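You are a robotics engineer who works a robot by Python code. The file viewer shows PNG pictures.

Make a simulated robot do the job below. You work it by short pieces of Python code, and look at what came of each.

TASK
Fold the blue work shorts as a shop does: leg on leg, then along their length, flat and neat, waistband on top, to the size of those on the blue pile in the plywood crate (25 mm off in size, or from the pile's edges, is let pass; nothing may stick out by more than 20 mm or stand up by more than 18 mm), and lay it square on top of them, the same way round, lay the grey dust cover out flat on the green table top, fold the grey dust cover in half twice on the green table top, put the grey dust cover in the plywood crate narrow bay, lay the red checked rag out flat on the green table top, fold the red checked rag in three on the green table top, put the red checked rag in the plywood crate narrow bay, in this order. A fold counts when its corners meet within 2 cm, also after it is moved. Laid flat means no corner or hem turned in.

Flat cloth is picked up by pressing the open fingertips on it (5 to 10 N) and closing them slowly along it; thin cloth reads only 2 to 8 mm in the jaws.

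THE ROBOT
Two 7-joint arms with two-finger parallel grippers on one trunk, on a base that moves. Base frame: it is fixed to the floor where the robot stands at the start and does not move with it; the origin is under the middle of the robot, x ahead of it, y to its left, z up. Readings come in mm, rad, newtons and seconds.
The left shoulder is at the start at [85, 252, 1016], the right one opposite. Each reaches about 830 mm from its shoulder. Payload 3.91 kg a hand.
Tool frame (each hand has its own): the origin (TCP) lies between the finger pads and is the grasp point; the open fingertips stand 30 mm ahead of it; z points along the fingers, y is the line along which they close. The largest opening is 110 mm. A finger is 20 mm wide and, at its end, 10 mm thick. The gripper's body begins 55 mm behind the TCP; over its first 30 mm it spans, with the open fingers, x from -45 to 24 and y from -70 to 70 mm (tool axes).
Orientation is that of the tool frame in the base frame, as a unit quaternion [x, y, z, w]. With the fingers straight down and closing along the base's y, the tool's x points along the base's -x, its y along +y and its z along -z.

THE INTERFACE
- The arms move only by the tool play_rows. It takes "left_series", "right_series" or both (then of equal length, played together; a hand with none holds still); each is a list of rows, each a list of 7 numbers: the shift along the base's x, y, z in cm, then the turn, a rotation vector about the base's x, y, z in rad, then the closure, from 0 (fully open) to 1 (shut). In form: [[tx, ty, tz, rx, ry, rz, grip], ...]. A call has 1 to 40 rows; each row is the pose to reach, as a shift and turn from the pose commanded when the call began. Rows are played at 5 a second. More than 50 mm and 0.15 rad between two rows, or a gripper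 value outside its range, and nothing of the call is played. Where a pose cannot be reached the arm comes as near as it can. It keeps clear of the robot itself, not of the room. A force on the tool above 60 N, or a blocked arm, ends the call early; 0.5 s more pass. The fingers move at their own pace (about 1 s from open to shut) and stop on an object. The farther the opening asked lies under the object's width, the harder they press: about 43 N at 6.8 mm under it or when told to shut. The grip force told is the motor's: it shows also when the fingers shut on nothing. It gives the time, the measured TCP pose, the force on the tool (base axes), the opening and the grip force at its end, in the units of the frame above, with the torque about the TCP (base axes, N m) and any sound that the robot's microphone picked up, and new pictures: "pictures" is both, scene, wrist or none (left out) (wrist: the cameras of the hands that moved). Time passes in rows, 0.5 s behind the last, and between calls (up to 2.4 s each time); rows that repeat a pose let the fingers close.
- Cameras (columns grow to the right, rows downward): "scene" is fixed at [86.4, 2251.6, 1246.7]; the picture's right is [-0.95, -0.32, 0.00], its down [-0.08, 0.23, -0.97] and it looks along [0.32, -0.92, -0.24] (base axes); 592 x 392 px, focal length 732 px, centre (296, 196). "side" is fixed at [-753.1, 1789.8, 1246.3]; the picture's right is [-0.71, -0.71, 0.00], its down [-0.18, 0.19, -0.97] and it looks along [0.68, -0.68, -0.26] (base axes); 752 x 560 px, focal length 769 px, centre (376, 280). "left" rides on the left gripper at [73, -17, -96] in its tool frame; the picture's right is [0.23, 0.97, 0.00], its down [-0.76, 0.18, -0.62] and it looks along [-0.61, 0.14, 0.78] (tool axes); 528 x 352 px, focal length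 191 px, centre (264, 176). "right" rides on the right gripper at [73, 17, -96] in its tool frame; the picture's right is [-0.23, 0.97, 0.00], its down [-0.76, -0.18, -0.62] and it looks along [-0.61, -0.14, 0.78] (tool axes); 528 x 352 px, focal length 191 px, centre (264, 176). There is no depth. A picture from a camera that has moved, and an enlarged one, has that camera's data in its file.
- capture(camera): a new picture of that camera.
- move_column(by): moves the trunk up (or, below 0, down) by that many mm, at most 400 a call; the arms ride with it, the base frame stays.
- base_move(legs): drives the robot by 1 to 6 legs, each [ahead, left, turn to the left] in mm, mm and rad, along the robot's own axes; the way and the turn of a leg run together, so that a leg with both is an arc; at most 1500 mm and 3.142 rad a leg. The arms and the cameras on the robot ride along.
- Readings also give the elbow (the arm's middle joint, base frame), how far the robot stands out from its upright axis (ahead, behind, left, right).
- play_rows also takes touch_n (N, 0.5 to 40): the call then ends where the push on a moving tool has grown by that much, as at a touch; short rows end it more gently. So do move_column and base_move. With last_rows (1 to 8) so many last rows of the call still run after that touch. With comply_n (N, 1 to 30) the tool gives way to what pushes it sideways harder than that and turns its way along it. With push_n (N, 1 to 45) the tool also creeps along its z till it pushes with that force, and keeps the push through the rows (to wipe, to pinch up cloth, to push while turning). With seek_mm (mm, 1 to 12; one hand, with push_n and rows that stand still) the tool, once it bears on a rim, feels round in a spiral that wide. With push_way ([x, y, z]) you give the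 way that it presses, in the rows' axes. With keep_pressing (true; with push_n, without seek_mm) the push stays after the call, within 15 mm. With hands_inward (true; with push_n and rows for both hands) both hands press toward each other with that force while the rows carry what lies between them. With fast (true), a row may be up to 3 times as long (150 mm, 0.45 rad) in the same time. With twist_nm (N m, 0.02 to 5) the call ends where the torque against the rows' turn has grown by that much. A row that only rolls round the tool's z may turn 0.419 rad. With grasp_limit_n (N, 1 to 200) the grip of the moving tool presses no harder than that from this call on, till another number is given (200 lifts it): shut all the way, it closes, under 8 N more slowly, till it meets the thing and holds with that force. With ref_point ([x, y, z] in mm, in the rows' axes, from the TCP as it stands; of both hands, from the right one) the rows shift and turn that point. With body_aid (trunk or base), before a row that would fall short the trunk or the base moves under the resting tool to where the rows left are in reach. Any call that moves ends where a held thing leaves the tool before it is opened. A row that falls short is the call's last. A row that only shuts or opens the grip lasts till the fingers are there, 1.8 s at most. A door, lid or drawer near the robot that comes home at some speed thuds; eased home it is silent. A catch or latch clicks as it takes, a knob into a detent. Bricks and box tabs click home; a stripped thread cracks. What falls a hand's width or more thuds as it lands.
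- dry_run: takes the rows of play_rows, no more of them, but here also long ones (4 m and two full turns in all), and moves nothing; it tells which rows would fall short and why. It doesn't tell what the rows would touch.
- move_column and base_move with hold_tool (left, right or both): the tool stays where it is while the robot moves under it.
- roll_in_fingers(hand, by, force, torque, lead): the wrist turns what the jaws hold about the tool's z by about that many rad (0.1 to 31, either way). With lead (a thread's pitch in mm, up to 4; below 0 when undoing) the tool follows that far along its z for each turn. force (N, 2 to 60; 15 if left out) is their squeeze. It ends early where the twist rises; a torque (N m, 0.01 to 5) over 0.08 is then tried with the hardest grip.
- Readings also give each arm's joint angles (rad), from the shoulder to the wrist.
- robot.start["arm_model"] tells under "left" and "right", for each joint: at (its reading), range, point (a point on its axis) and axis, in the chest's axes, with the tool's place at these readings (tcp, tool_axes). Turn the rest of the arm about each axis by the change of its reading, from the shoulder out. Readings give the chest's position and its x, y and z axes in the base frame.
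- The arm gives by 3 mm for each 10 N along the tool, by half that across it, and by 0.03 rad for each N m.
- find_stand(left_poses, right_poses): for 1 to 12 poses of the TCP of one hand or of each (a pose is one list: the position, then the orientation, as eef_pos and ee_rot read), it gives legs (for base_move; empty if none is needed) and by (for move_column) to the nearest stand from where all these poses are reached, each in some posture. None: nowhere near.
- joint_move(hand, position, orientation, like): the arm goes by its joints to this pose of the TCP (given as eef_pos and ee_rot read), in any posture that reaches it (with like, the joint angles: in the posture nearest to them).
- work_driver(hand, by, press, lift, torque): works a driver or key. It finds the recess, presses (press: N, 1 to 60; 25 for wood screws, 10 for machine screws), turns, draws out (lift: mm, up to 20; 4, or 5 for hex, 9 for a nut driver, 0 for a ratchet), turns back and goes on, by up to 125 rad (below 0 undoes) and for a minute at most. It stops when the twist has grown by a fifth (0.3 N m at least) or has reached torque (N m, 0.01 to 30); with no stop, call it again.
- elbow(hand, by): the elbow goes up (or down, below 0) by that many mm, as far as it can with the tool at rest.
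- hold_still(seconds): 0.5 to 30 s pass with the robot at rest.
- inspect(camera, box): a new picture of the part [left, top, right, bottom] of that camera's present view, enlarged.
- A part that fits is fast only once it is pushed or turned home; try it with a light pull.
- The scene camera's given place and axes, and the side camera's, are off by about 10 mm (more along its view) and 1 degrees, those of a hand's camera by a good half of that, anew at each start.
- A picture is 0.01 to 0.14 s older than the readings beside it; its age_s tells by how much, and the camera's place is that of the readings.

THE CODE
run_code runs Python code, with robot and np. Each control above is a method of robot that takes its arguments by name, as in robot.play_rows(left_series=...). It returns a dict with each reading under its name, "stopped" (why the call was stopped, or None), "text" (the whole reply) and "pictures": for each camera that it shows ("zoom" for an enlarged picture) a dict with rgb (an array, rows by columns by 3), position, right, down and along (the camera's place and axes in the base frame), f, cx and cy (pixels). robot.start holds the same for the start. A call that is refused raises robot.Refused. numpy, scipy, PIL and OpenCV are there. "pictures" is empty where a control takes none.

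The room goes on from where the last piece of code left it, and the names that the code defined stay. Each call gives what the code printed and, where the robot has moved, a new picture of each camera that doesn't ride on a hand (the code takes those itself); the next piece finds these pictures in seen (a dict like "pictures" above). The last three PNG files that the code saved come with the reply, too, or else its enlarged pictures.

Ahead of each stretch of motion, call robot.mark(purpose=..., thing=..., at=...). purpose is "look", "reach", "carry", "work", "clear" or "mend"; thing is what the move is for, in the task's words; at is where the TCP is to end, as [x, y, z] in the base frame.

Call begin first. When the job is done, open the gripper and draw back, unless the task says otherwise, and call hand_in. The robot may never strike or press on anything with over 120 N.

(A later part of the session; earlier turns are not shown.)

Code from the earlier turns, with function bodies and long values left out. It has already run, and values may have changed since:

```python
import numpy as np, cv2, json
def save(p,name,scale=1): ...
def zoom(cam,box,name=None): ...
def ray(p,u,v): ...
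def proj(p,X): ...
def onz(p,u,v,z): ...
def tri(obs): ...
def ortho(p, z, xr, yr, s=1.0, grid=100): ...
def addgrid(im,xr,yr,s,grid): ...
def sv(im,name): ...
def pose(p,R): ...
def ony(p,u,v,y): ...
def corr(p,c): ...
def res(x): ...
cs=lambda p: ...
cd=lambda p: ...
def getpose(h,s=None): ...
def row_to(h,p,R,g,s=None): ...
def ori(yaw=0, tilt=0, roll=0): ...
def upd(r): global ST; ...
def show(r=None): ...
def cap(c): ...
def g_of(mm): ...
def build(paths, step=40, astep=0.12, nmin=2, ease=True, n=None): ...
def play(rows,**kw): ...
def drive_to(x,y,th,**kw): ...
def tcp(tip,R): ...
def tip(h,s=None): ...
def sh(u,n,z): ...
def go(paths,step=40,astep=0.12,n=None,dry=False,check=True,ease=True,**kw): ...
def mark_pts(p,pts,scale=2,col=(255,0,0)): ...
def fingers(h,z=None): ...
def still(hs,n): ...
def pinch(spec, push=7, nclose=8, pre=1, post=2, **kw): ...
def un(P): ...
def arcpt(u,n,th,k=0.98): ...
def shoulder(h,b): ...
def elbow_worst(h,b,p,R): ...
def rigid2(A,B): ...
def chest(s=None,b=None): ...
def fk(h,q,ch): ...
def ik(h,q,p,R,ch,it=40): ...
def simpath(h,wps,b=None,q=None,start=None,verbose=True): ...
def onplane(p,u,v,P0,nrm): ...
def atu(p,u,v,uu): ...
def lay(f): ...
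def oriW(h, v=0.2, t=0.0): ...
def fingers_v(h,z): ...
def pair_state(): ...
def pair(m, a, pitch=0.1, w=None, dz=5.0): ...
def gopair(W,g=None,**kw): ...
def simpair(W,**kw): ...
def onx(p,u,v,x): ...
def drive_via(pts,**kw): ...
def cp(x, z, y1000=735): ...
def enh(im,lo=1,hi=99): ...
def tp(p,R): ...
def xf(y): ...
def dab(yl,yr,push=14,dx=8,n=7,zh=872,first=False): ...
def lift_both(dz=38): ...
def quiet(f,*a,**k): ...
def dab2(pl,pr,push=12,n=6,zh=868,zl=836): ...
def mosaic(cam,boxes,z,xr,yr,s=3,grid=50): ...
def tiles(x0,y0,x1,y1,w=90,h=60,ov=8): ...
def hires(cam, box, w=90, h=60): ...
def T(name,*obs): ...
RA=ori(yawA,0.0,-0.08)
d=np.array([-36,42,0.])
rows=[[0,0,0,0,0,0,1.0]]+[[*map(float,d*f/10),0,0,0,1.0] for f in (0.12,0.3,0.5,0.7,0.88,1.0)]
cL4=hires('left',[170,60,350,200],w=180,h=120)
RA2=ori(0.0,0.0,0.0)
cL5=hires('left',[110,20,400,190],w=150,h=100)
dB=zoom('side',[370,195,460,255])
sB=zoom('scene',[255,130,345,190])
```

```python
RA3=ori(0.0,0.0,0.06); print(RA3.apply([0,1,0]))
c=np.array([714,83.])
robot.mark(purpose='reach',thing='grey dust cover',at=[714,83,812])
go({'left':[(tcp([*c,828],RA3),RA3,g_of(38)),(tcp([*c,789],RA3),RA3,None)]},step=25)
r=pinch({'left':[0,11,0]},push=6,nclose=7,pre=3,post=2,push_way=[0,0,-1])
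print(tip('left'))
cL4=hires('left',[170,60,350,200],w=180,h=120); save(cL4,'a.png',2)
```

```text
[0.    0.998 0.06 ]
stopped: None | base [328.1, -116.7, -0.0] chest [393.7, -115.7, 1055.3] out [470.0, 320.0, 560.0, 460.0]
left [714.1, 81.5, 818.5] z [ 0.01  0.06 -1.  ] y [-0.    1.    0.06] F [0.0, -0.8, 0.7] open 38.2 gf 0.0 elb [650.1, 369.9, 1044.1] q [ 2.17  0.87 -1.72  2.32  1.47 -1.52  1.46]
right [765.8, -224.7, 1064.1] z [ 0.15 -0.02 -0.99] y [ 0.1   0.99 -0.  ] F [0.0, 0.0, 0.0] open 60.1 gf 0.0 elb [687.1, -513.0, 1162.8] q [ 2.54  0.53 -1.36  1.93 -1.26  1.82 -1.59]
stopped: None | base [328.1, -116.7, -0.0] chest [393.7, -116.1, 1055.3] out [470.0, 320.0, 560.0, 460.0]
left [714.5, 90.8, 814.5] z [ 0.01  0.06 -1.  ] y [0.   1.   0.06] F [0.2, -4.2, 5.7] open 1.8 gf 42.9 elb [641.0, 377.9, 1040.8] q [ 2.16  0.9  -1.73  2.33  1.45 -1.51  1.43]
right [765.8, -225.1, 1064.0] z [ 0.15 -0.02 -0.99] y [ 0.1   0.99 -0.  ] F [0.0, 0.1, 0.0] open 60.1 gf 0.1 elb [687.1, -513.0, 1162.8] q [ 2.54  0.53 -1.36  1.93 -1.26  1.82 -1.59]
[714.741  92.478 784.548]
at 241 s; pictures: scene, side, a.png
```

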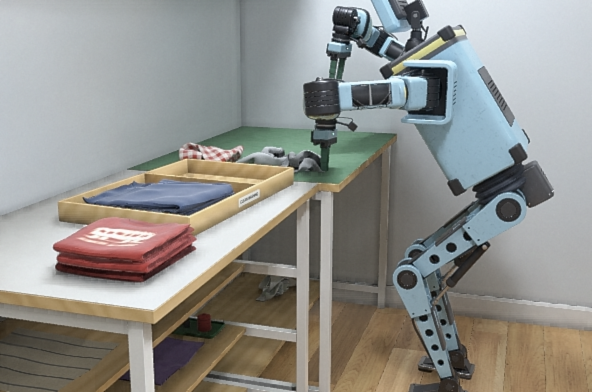

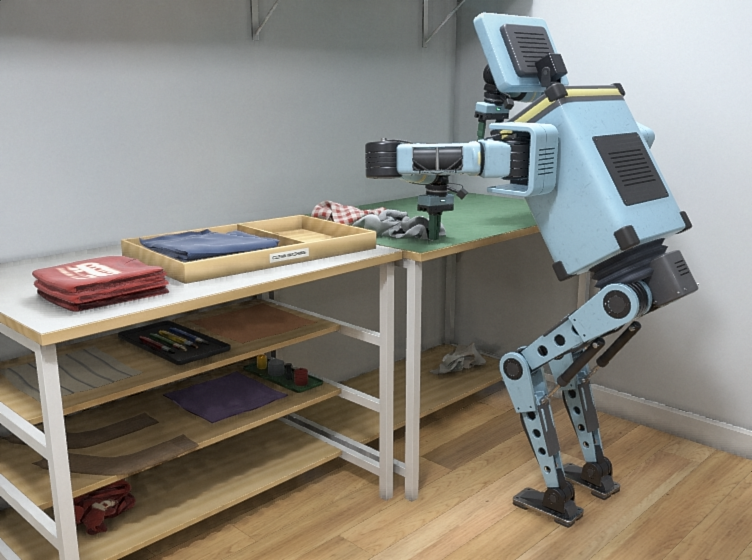

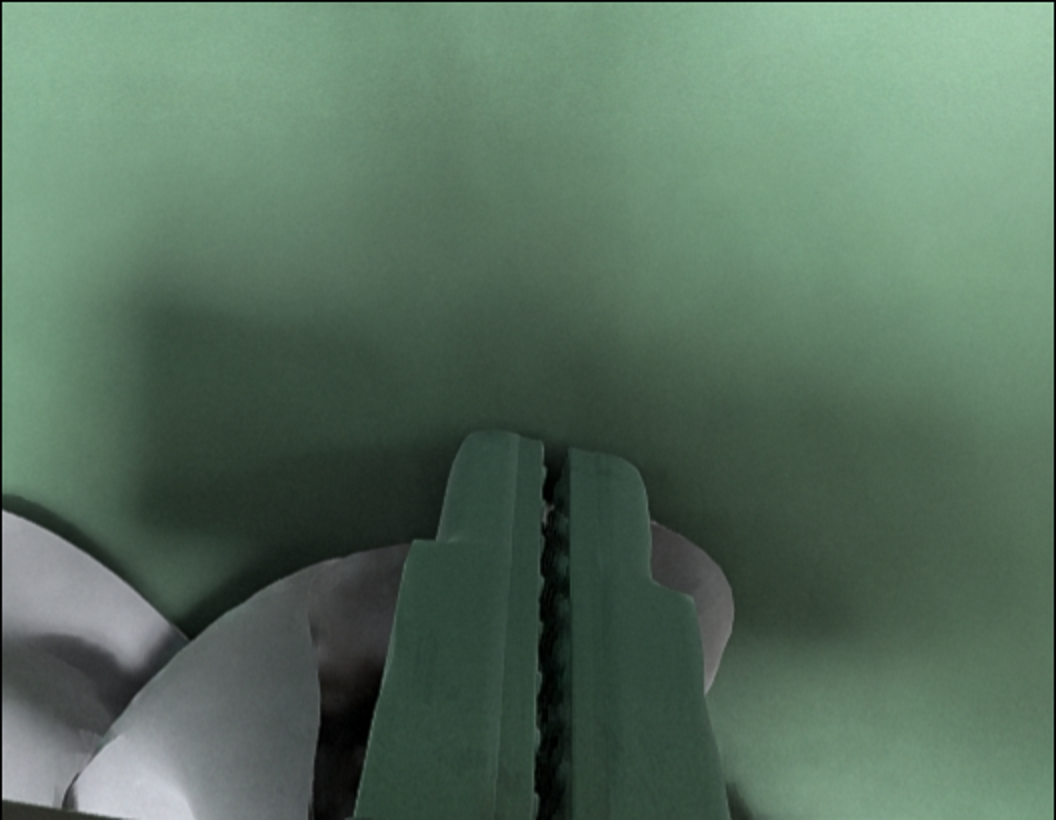

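```python
W=[([745,88,890],ori(0,0.1)),([810,60,1090],ori(-0.1,0.55)),([860,0,1340],ori(-0.3,1.15))]
wl=[tp(p,R) for p,R in W]
simpath('left',[(p,R) for p,R,g in wl])
robot.mark(purpose='work',thing='grey dust cover',at=[float(v) for v in wl[-1][0]])
go({'left':wl},step=36,astep=0.1)
```

```text
left q [ 2.87  0.6  -1.21  1.69  1.39 -1.49  0.88] min margin 0.10 j1 err 0 elbow [ 623.  301. 1243.] min y 301 z 1058
stopped: None | base [328.1, -116.7, -0.0] chest [393.8, -115.6, 1054.8] out [540.0, 320.0, 490.0, 460.0]
left [833.5, 10.1, 1350.7] z [ 0.87 -0.27 -0.41] y [0.3  0.96 0.01] F [0.1, 0.7, 0.0] open 1.8 gf 43.1 elb [649.0, 289.1, 1221.9] q [ 2.74  0.56 -1.02  1.7   1.29 -1.62  0.85]
right [765.8, -224.5, 1064.1] z [ 0.15 -0.02 -0.99] y [ 0.1   0.99 -0.  ] F [0.1, 0.1, -0.1] open 60.1 gf 0.0 elb [687.1, -513.0, 1162.8] q [ 2.54  0.53 -1.36  1.93 -1.26  1.82 -1.59]
at 245 s; pictures: scene, side
```

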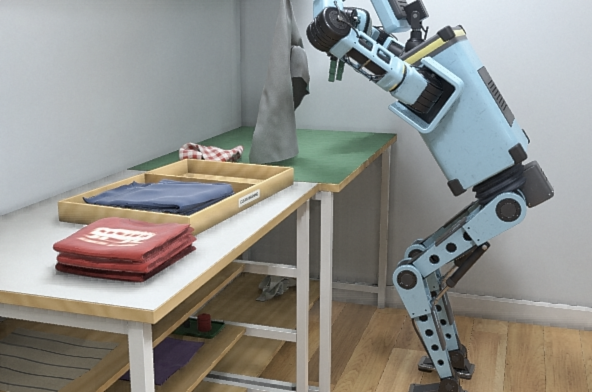

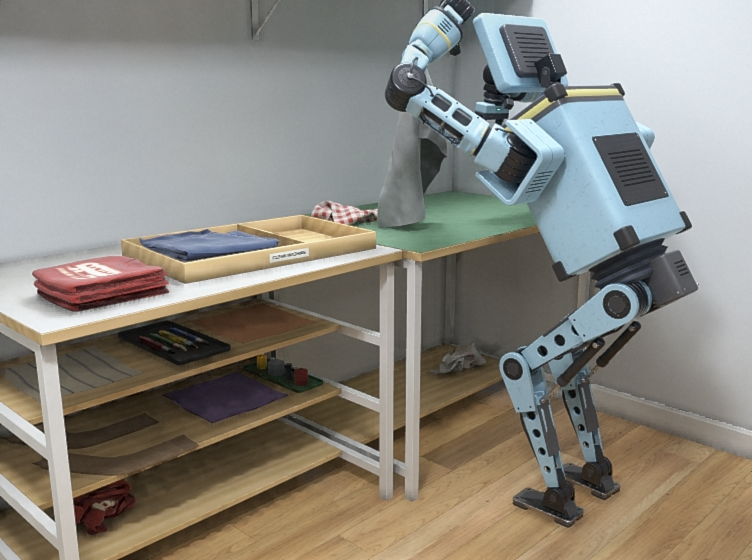

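```python
sH=hires('scene',[225,0,345,180],w=148,h=98); dH=hires('side',[360,50,470,240],w=188,h=140)
a=cv2.resize(enh(sH['rgb']),None,fx=1.4,fy=1.4); b_=cv2.resize(enh(dH['rgb']),None,fx=1.4,fy=1.4)
H=max(a.shape[0],b_.shape[0]); pad=lambda im,H:np.vstack([im,np.zeros((H-im.shape[0],im.shape[1],3),np.uint8)])
sv(np.hstack([pad(a,H),pad(b_,H)]),'a.png')
pl=cap('left'); pr=cap('right')
sv(cv2.resize(np.hstack([pl['rgb'],pr['rgb']]),None,fx=1.5,fy=1.5,interpolation=cv2.INTER_CUBIC),'h.png')
```

```text
at 249 s; pictures: a.png, h.png
```

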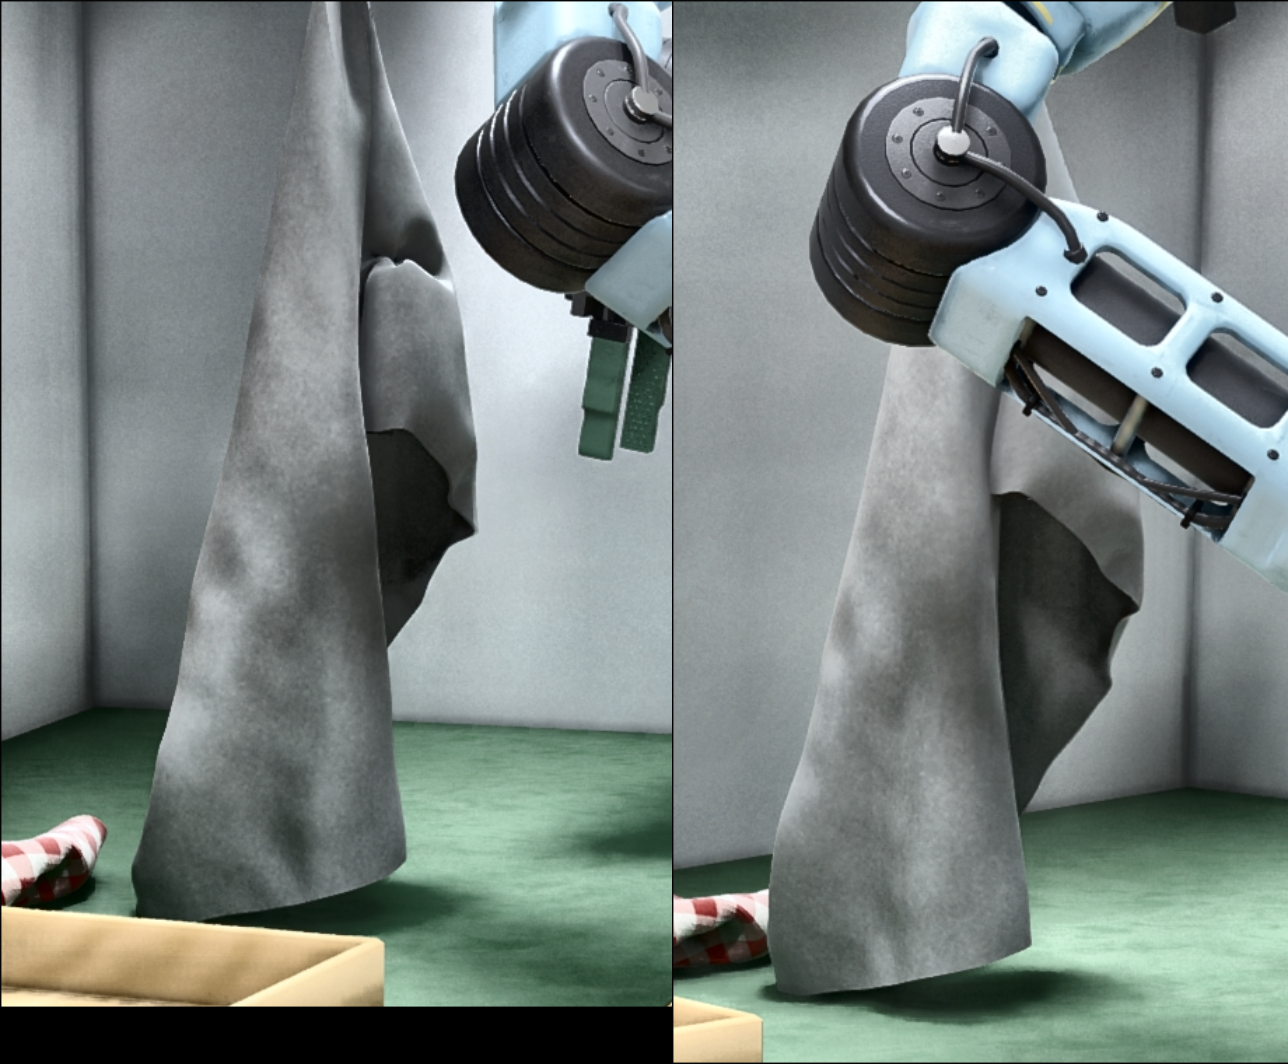

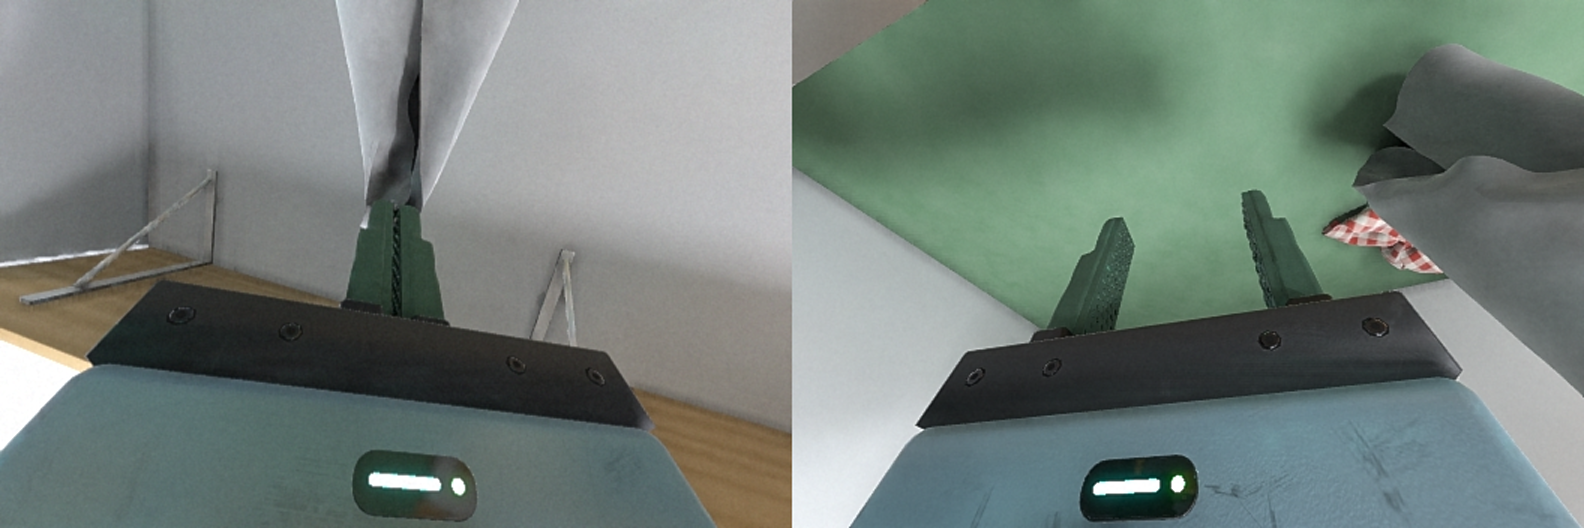

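```python
cR6=hires('right',[360,15,528,270],w=132,h=88); save(cR6,'a.png',1.2)
sv(enh(cv2.resize(cR6['rgb'],None,fx=1.2,fy=1.2,interpolation=cv2.INTER_CUBIC)),'a.png')
cL6=hires('left',[200,0,360,160],w=160,h=106); save(cL6,'b.png',1.5)
```

```text
at 250 s; pictures: a.png, b.png
```

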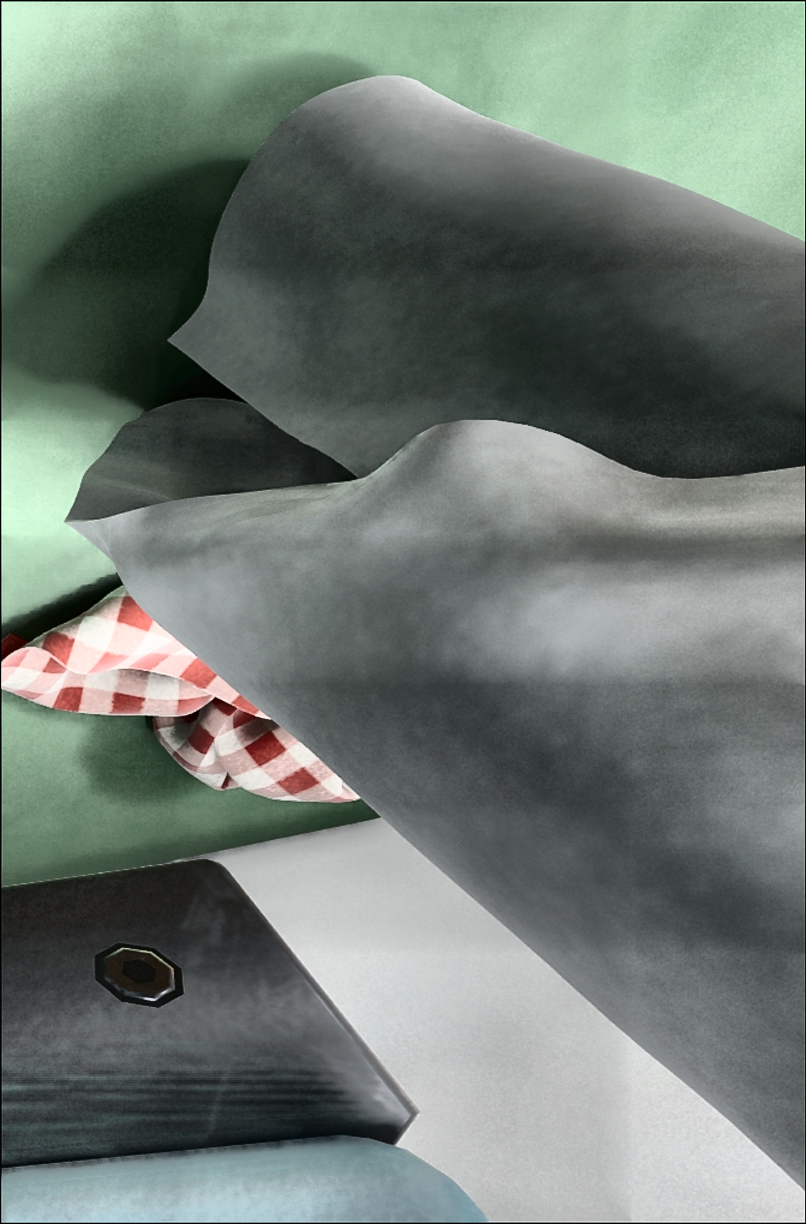

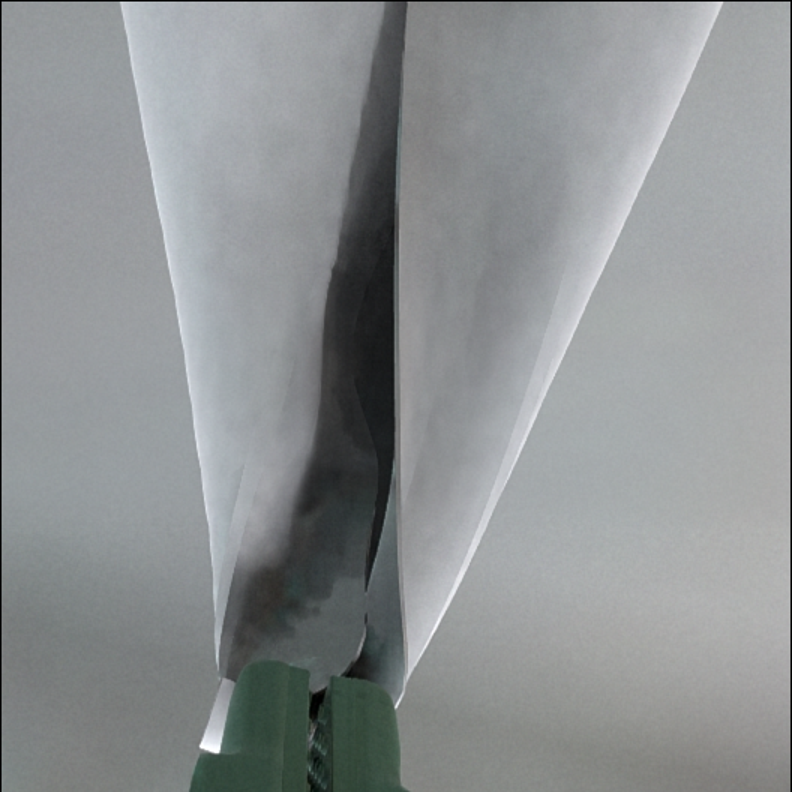

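```python
S=cs(sH); D=cd(dH)
T('bottom bend',(S,1.4,406,862),(D,1.4,1031-672,945),(cR6,1.2,385,76))
T('bottom far',(S,1.4,135,900),(D,1.4,775-672,990))
T('tip',(S,1.4,476,532),(D,1.4,1140-672,607))
T('in hem',(S,1.4,400,429),(D,1.4,1020-672,495))
T('kink',(S,1.4,420,605),(D,1.4,1110-672,685))
for z in (780,800,820,840): 
    P=onz(cR6,167/1.2,340/1.2,z); print(z,P.round(0),(proj(S,P)*1.4).round(0),(proj(D,P)*1.4+[672,0]).round(0),np.linalg.norm(P-tip('left')).round(0))
for z in (880,920,960,1000): 
    P=onz(cR6,65/1.2,522/1.2,z); print(z,P.round(0),(proj(S,P)*1.4).round(0),(proj(D,P)*1.4+[672,0]).round(0),np.linalg.norm(P-tip('left')).round(0))
print(tip('left'))
```

```text
bottom bend (array([815.1,  24.2, 820.7]), [4.7, 8.1, 6.4])
bottom far (array([978.3,  49.1, 781.9]), [6.4, 6.4])
tip (array([ 803.8,  -60.9, 1000.9]), [0.2, 0.2])
in hem (array([ 826.7,   15. , 1065.3]), [0.7, 0.7])
kink (array([846.6, -87.2, 952.4]), [0.8, 0.8])
780 [908.   3. 780.] [274. 908.] [919. 988.] 560.0
800 [896.  -8. 800.] [299. 873.] [948. 954.] 540.0
820 [883. -19. 820.] [325. 838.] [978. 920.] 519.0
840 [871. -30. 840.] [350. 803.] [1007.  886.] 500.0
880 [902. -76. 880.] [327. 724.] [1021.  802.] 467.0
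920 [869. -94. 920.] [388. 657.] [1087.  736.] 429.0
960 [ 836. -112.  960.] [449. 590.] [1153.  668.] 396.0
1000 [ 804. -131. 1000.] [510. 523.] [1220.  600.] 368.0
[ 859.65     2.071 1338.383]
at 250 s; pictures: none, as the robot has not moved
```

```python
robot.mark(purpose='work',thing='grey dust cover',at=[833,10,1555])
r=upd(robot.move_column(by=205)); show(); print(r['text'][:300])
```

```text
stopped: None | base [328.2, -116.7, -0.0] chest [318.1, -115.8, 1260.0] out [540.0, 280.0, 440.0, 440.0]
left [837.1, 9.5, 1552.1] z [ 0.87 -0.26 -0.42] y [0.29 0.96 0.  ] F [-0.1, 0.6, -0.4] open 1.8 gf 43.5 elb [629.9, 238.1, 1381.9] q [ 2.04  0.37 -0.76  1.52  0.98 -1.7   0.62]
right [767.8, -224.8, 1267.3] z [ 0.14 -0.02 -0.99] y [ 0.1   0.99 -0.  ] F [0.0, -0.2, 0.4] open 60.1 gf 0.1 elb [639.9, -485.9, 1330.0] q [ 1.91  0.44 -1.23  1.68 -1.48  1.94 -1.78]
clock: 253.0
left_eef_pos: [837.1, 9.5, 1552.1]
left_ee_rot: [0.124, 0.832, -0.079, 0.535]
left_force: [-0.1, 0.6, -0.4]
left_moment: [-0.05, 0.04, -0.03]
left_opening: 1.8
left_grasp_force: 43.5
left_joint angles: [2.042, 0.374, -0.757, 1.517, 0.981, -1.695, 0.621]
left_elbow: [629.9, 238.1, 1381.9
at 253 s; pictures: scene, side
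```

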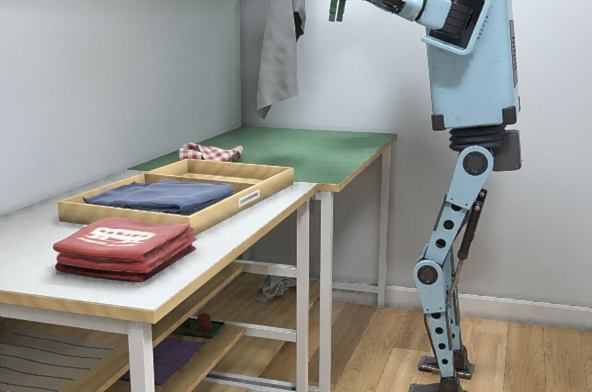

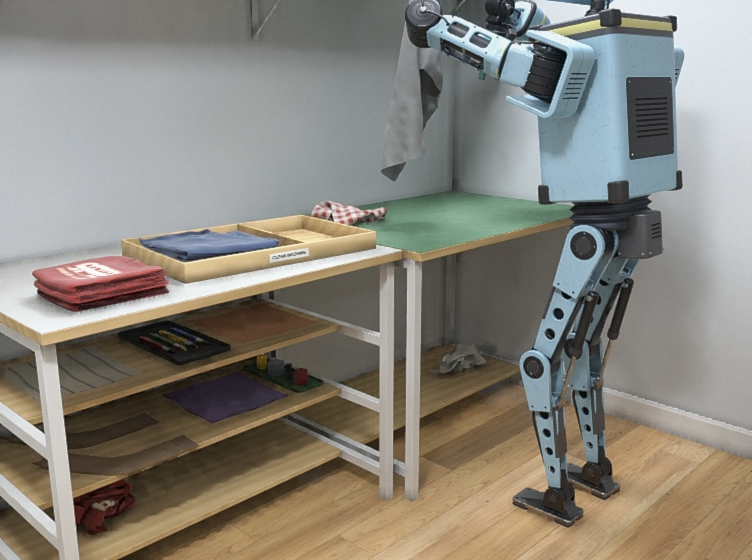

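```python
def hcat(ims,H=None):
    H=H or max(i.shape[0] for i in ims)
    return np.hstack([np.vstack([i,np.zeros((H-i.shape[0],i.shape[1],3),np.uint8)]) for i in ims])
def up(p,k,e=True):
    im=cv2.resize(p['rgb'],None,fx=k,fy=k,interpolation=cv2.INTER_CUBIC); return enh(im) if e else im
sH=hires('scene',[235,0,335,130],w=118,h=78); dH=hires('side',[365,40,460,195],w=150,h=112)
a,b_=up(sH,1.4),up(dH,1.4); print(a.shape)
sv(hcat([a,b_]),'a.png')
cR6=hires('right',[360,15,528,270],w=132,h=88); sv(up(cR6,1.2),'b.png')
```

```text
(913, 701, 3)
at 258 s; pictures: a.png, b.png
```

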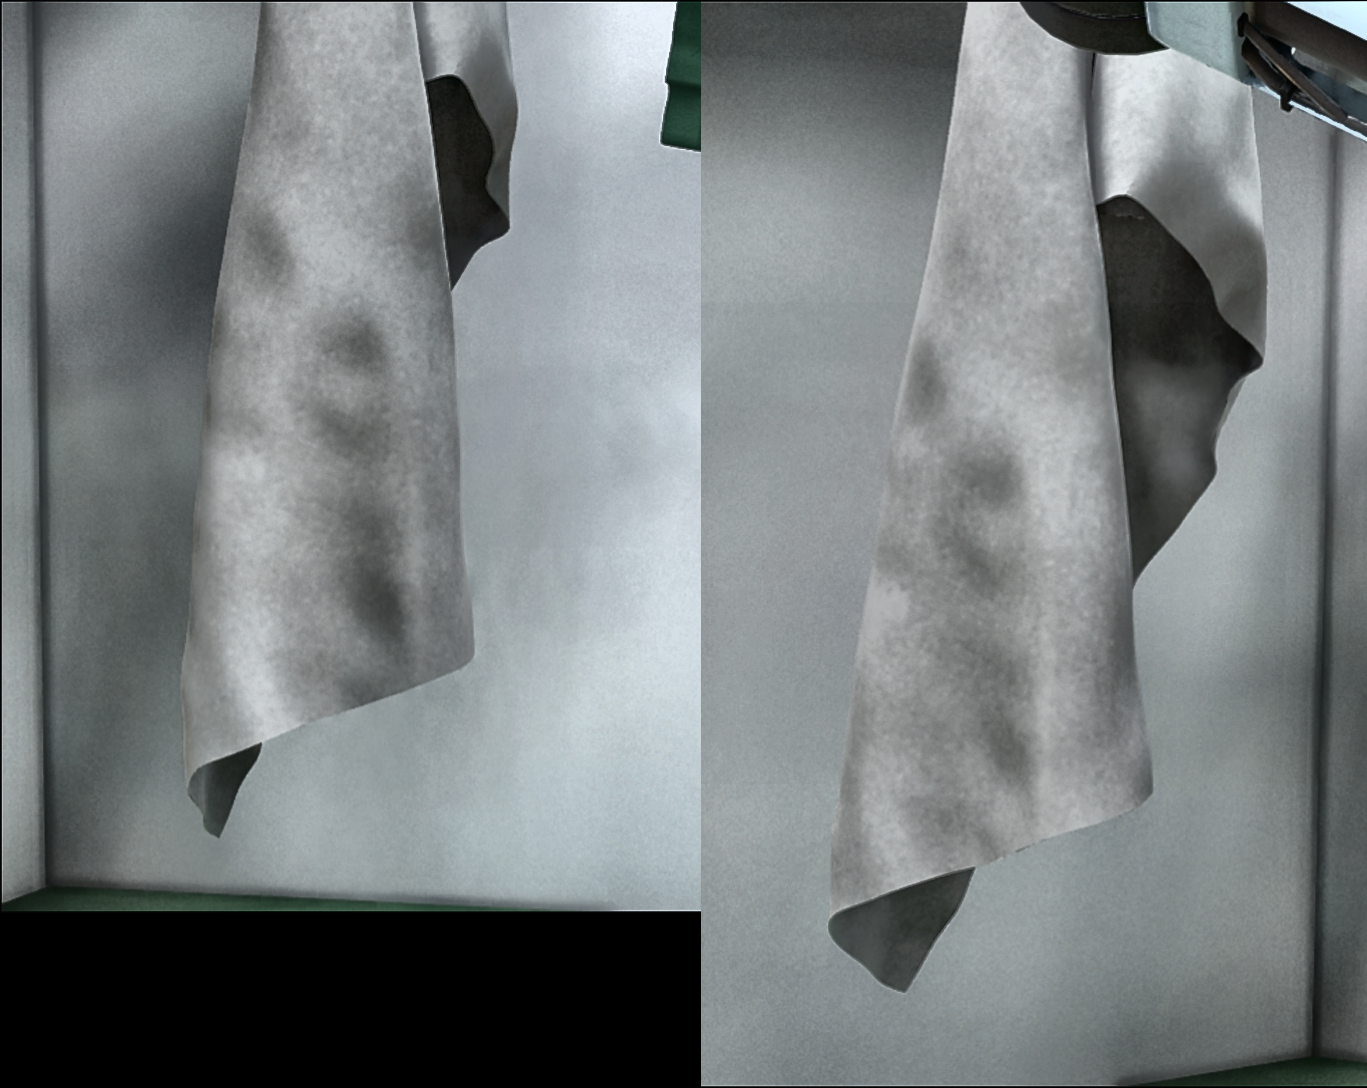

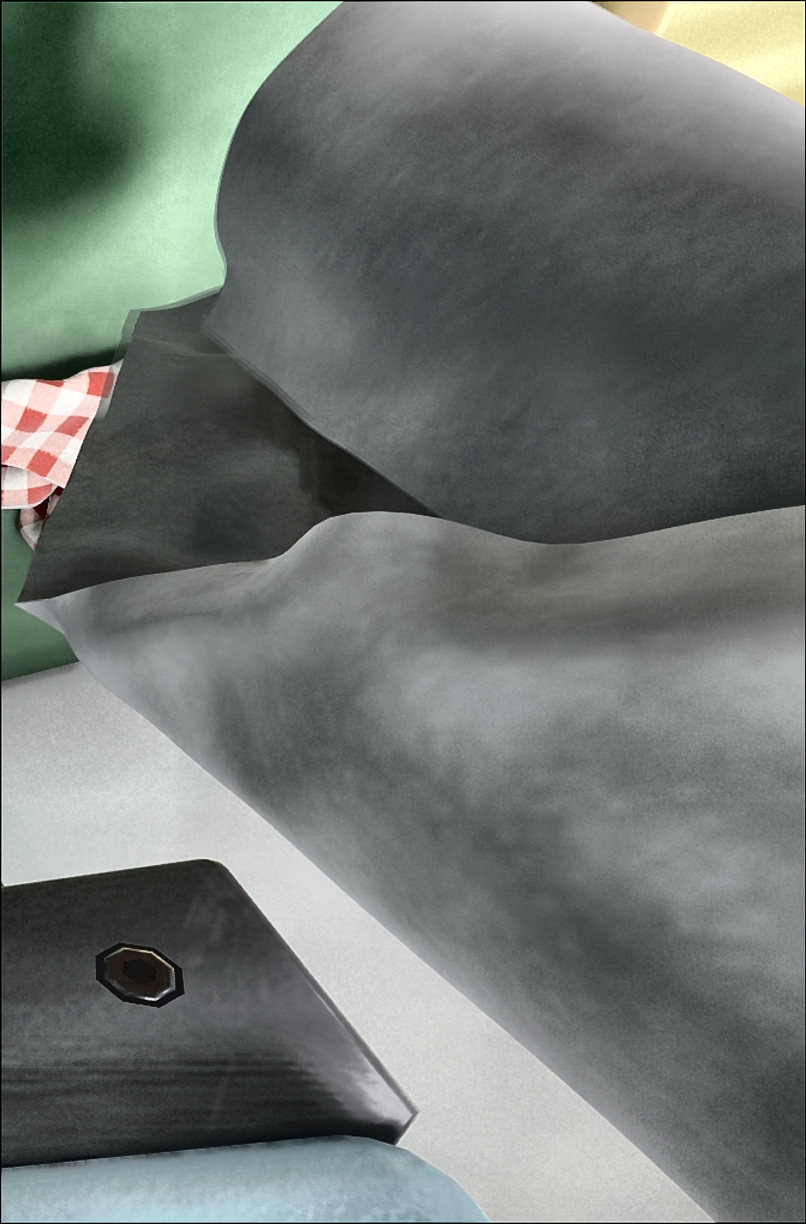

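```python
S=cs(sH); D=cd(dH)
T('diag',(S,1.4,220,837),(D,1.4,905-701,992),(cR6,1.2,131,312))
T('bend',(S,1.4,474,658),(D,1.4,1153-701,795))
T('tip',(S,1.4,509,232),(D,1.4,1263-701,362))
print(tip('left'))
for z in (980,1000,1020,1040): 
    P=onz(cR6,203/1.2,328/1.2,z); print(z,P.round(0),(proj(S,P)*1.4).round(0),(proj(D,P)*1.4+[701,0]).round(0),np.linalg.norm(P-tip('left')).round(0), onz(cR6,225/1.2,270/1.2,z+8).round(0),onz(cR6,235/1.2,130/1.2,z+8).round(0))
C1=np.array([880,-5,1018.])
for yaw in (0.3,0,-0.2):
  for tilt in (1.7,2.0):
    Rg=ori(yaw,tilt); zt=Rg.apply([0,0,1])
    print(yaw,tilt,end=' ')
    simpath('right',[(np.array([770,-170,1120.]),ori(yaw/2,1.0)),(tcp(C1-[70,0,70],Rg),Rg),(tcp(C1+[0,0,15],Rg),Rg)])
```

```text
diag (array([929.4,  22.4, 924. ]), [2.4, 4.8, 3.6])
bend (array([ 811.3,   -2. , 1015.2]), [4.5, 4.5])
tip (array([ 820.4,  -79.6, 1201.3]), [0.5, 0.5])
[ 863.218    1.576 1539.647]
980 [911.  19. 980.] [254. 721.] [951. 872.] 562.0 [885.  19. 988.] [837.  13. 988.]
1000 [ 899.    8. 1000.] [288. 676.] [990. 827.] 541.0 [ 874.    7. 1008.] [ 828.    1. 1008.]
1020 [ 887.   -4. 1020.] [321. 632.] [1028.  782.] 520.0 [ 863.   -5. 1028.] [ 820.  -11. 1028.]
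1040 [ 874.  -16. 1040.] [354. 587.] [1067.  737.] 500.0 [ 852.  -17. 1048.] [ 811.  -22. 1048.]
0.3 1.7 right q [ 1.4   0.01 -2.    1.47 -3.68  1.38 -1.09] min margin -0.95 j5 err 0 elbow [ 651. -344. 1144.] min y -507 z 1086
0.3 2.0 right q [ 1.31 -0.09 -2.1   1.2  -3.96  1.5  -0.89] min margin -1.20 j5 err 0 elbow [ 635. -314. 1115.] min y -507 z 1058
0 1.7 right q [ 1.46 -0.23 -2.12  1.29 -3.36  1.67 -1.05] min margin -0.58 j5 err 0 elbow [ 642. -269. 1163.] min y -496 z 1103
0 2.0 right q [ 1.35 -0.32 -2.27  1.   -3.56  1.74 -0.92] min margin -0.77 j5 err 0 elbow [ 619. -241. 1130.] min y -496 z 1069
-0.2 1.7 right q [ 1.45 -0.38 -2.17  1.08 -3.15  1.77 -1.03] min margin -0.36 j5 err 0 elbow [ 623. -222. 1165.] min y -493 z 1107
-0.2 2.0 right q [ 1.31 -0.49 -2.37  0.74 -3.32  1.78 -0.93] min margin -0.53 j5 err 0 elbow [ 591. -194. 1126.] min y -493 z 1064
at 258 s; pictures: none, as the robot has not moved
```

```python
C1=np.array([885,-5,1022.])
for yaw in (0.4,0.15,0):
  for tilt in (1.75,2.0):
    Rg=ori(yaw,tilt)
    print(yaw,tilt,end=' ')
    go({'right':[(np.array([770,-170,1100.]),ori(yaw/2,1.0),None),(tcp(C1-[60,0,70],Rg),Rg,None),(tcp(C1+[0,0,15],Rg),Rg,None)]},dry=True)
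print([j['range'] for j in robot.start['arm_model']['right']['joints']] if 'joints' in robot.start['arm_model']['right'] else robot.start['arm_model']['right'])
```

```text
0.4 1.75 DRY 20 right hand would fall short: row 12, 13, 14, 15, 16, 17, 18, 19, 20 (row 12: joint 3, 5 at its end (1 is at the shoulder); short by 22.0 mm and 0.07 rad; another posture of the arm reaches the last pose; with body_aid the robot looks for a place from which the rows are in reach)
0.4 2.0 DRY 22 right hand would fall short: row 12, 13, 14, 15, 16, 17, 18, 19, 20, 21, 22 (row 12: joint 3, 5 at its end (1 is at the shoulder); short by 20.0 mm and 0.07 rad; another posture of the arm reaches the last pose; with body_aid the robot looks for a place from which the rows are in reach)
0.15 1.75 DRY 19 right hand would fall short: row 13, 14, 15, 16, 17, 18, 19 (row 13: the arm would meet the robot's body; short by 24.0 mm and 0.07 rad; another posture of the arm reaches the last pose; with body_aid the robot looks for a place from which the rows are in reach)
0.15 2.0 DRY 21 right hand would fall short: row 13, 14, 15, 16, 17, 18, 19, 20, 21 (row 13: the arm would meet the robot's body; short by 11.0 mm and 0.035 rad; another posture of the arm reaches the last pose; with body_aid the robot looks for a place from which the rows are in reach)
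0 1.75 DRY 19 right hand would fall short: row 13, 14, 15, 16, 17, 18, 19 (row 13: the arm would meet the robot's body; short by 13.0 mm and 0.035 rad; another posture of the arm reaches the last pose; with body_aid the robot looks for a place from which the rows are in reach)
0 2.0 DRY 21 right hand would fall short: row 14, 15, 16, 17, 18, 19, 20, 21 (row 14: the arm would meet the robot's body; short by 30.0 mm and 0.105 rad; the last pose is in reach with the trunk moved by -50.0 mm; with body_aid the robot looks for a place from which the rows are in reach)
{'at': [2.76321, 0.66672, -1.32226, 2.08096, -0.84666, 1.83504, -1.57097], 'range': [[-1.15192, 2.96706], [-0.40143, 2.56563], [-2.56563, 2.56563], [0.03491, 2.51327], [-2.86234, 2.86234], [-2.00713, 2.00713], [-3.00197, 3.00197]], 'point': [[20.0, -182.0, 0.0], [20.0, -252.0, 0.0], [49.0, -313.7, 72.9], [116.4, -434.9, 262.5], [109.4, -345.0, 311.6], [78.4, -143.0, 355.2], [109.8, -143.3, 310.1]], 'axis': [[0.0, -1.0, 0.0], [0.9292, 0.0, -0.3695], [0.2904, -0.6184, 0.7303], [-0.9569, -0.1934, 0.2167], [-0.148, 0.9667, 0.2088], [-0.8211, -0.0024, -0.5708], [0.5708, -0.0054, -0.8211]], 'slides': [False, False, False, False, False, False, False], 'tcp': [186.9, -144.0, 199.2], 'tool_axes': [[-0.8211, -0.0026, -0.5708], [0.001, 1.0, -0.0059], [0.5708, -0.0054, -0.8211]]}
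at 258 s; pictures: scene, side
```

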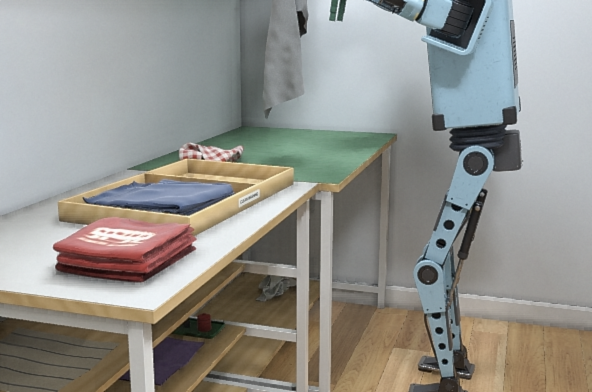

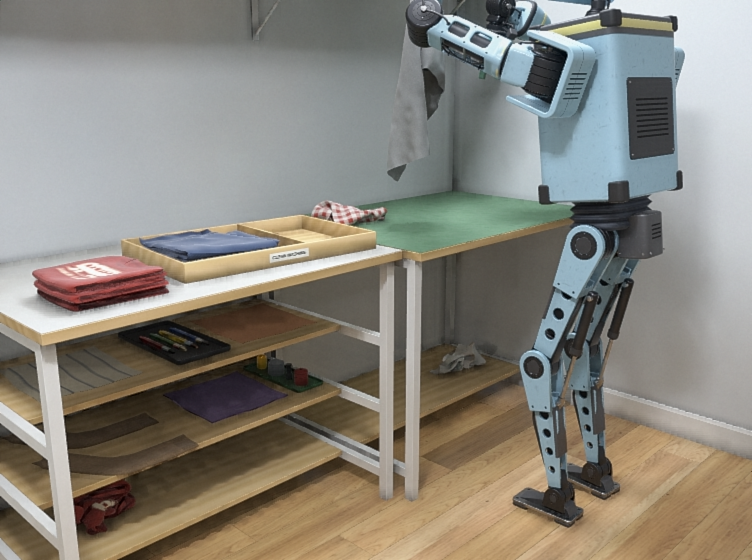

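```python
Rn=getpose('left')[1]
WL=[([815,-150,1470],ori(-0.35,1.1)),([795,-205,1385],ori(-0.4,1.05)),([790,-60,1280],ori(-0.35,0.85)),([790,165,1140],ori(-0.3,0.6))]
WR=[([770,-400,1190],ori(-0.1,0.15)),([770,-440,1140],ori(-0.1,0.15)),([765,-370,1090],ori(-0.1,0.12)),([750,-200,1030],ori(-0.1,0.1))]
wl=[tp(p,R) for p,R in WL]; wr=[(tcp(p,R),R,g_of(45)) for p,R in WR]
simpath('left',[(p,R) for p,R,g in wl]); simpath('right',[(p,R) for p,R,g in wr])
go({'left':wl,'right':wr},step=30,dry=True)
```

```text
left q [ 1.19  1.1  -0.74  2.2   1.22 -1.53  0.64] min margin 0.19 j6 err 0 elbow [ 498.  423. 1193.] min y 127 z 1192
right q [ 1.54  0.47 -1.4   1.88 -1.79  1.7  -1.67] min margin 0.07 j6 err 0 elbow [ 644. -492. 1211.] min y -642 z 1211
DRY 28 every row is in reach
at 258 s; pictures: scene, side
```

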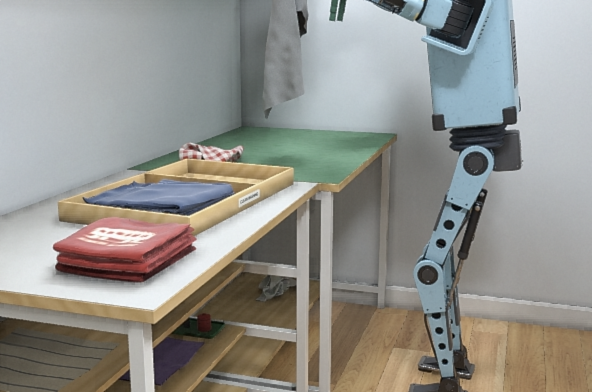

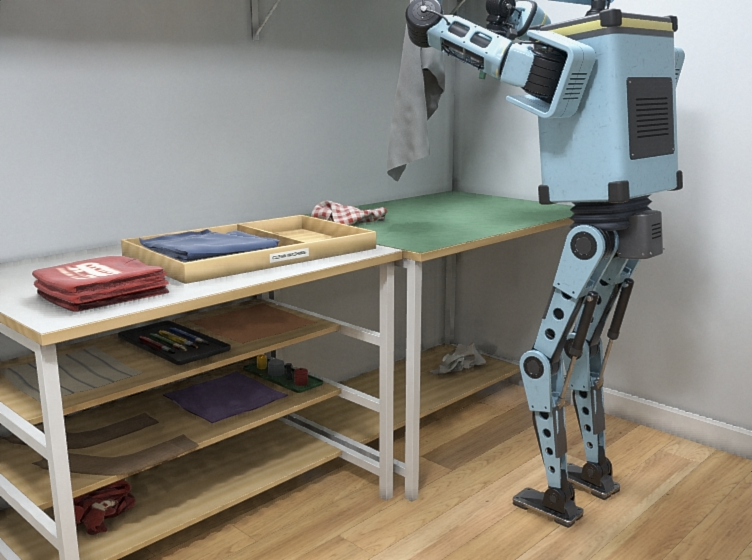

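```python
robot.mark(purpose='work',thing='grey dust cover',at=[float(v) for v in wl[-1][0]])
go({'left':wl,'right':wr},step=30)
pr=cap('right'); pl=cap('left')
sv(cv2.resize(np.hstack([pl['rgb'],pr['rgb']]),None,fx=1.5,fy=1.5,interpolation=cv2.INTER_CUBIC),'h.png')
```

```text
stopped: None | base [328.1, -116.7, -0.0] chest [316.7, -115.4, 1260.0] out [460.0, 280.0, 620.0, 440.0]
left [770.1, 170.3, 1167.9] z [ 0.54 -0.17 -0.82] y [ 0.3   0.96 -0.  ] F [0.3, 0.0, -0.5] open 1.8 gf 43.7 elb [493.0, 428.0, 1205.9] q [ 1.26  1.13 -0.81  2.2   1.25 -1.49  0.66]
right [745.0, -199.1, 1061.4] z [ 0.1  -0.01 -0.99] y [ 0.1   0.99 -0.  ] F [-0.2, 0.1, 0.0] open 45.0 gf 0.0 elb [644.9, -495.0, 1267.2] q [ 1.74  0.48 -1.64  1.88 -1.66  1.51 -1.63]
at 264 s; pictures: scene, side, h.png
```

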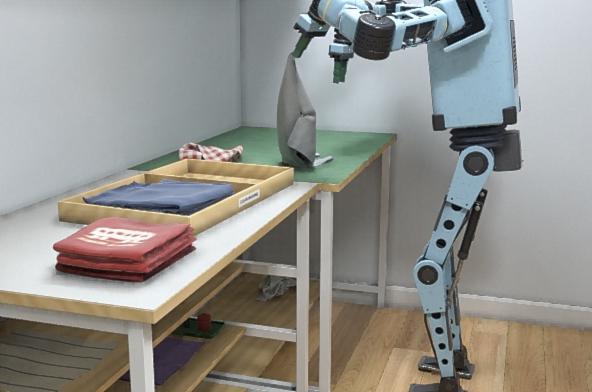

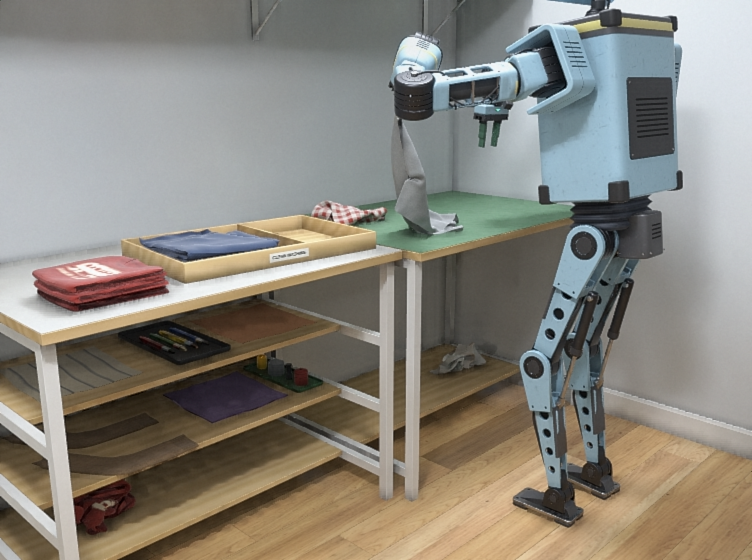

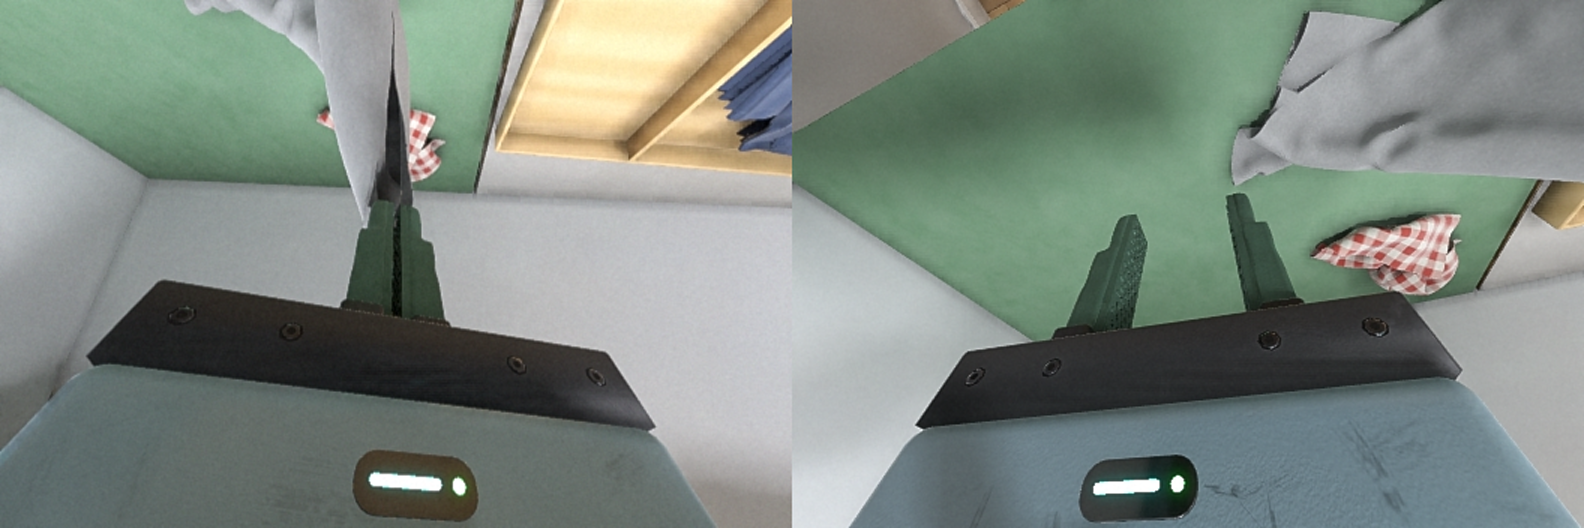

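```python
cR7=hires('right',[280,0,440,135],w=100,h=67); sv(up(cR7,1.3,False),'a.png')
dH=hires('side',[385,150,475,245],w=125,h=93); sH=hires('scene',[265,95,345,175],w=100,h=66)
sv(hcat([up(dH,1.3),up(sH,1.3)]),'b.png')
sv(ortho(cR7,785,(680,940),(-130,130),3.5,20),'o.png')
```

```text
at 265 s; pictures: a.png, b.png, o.png
```

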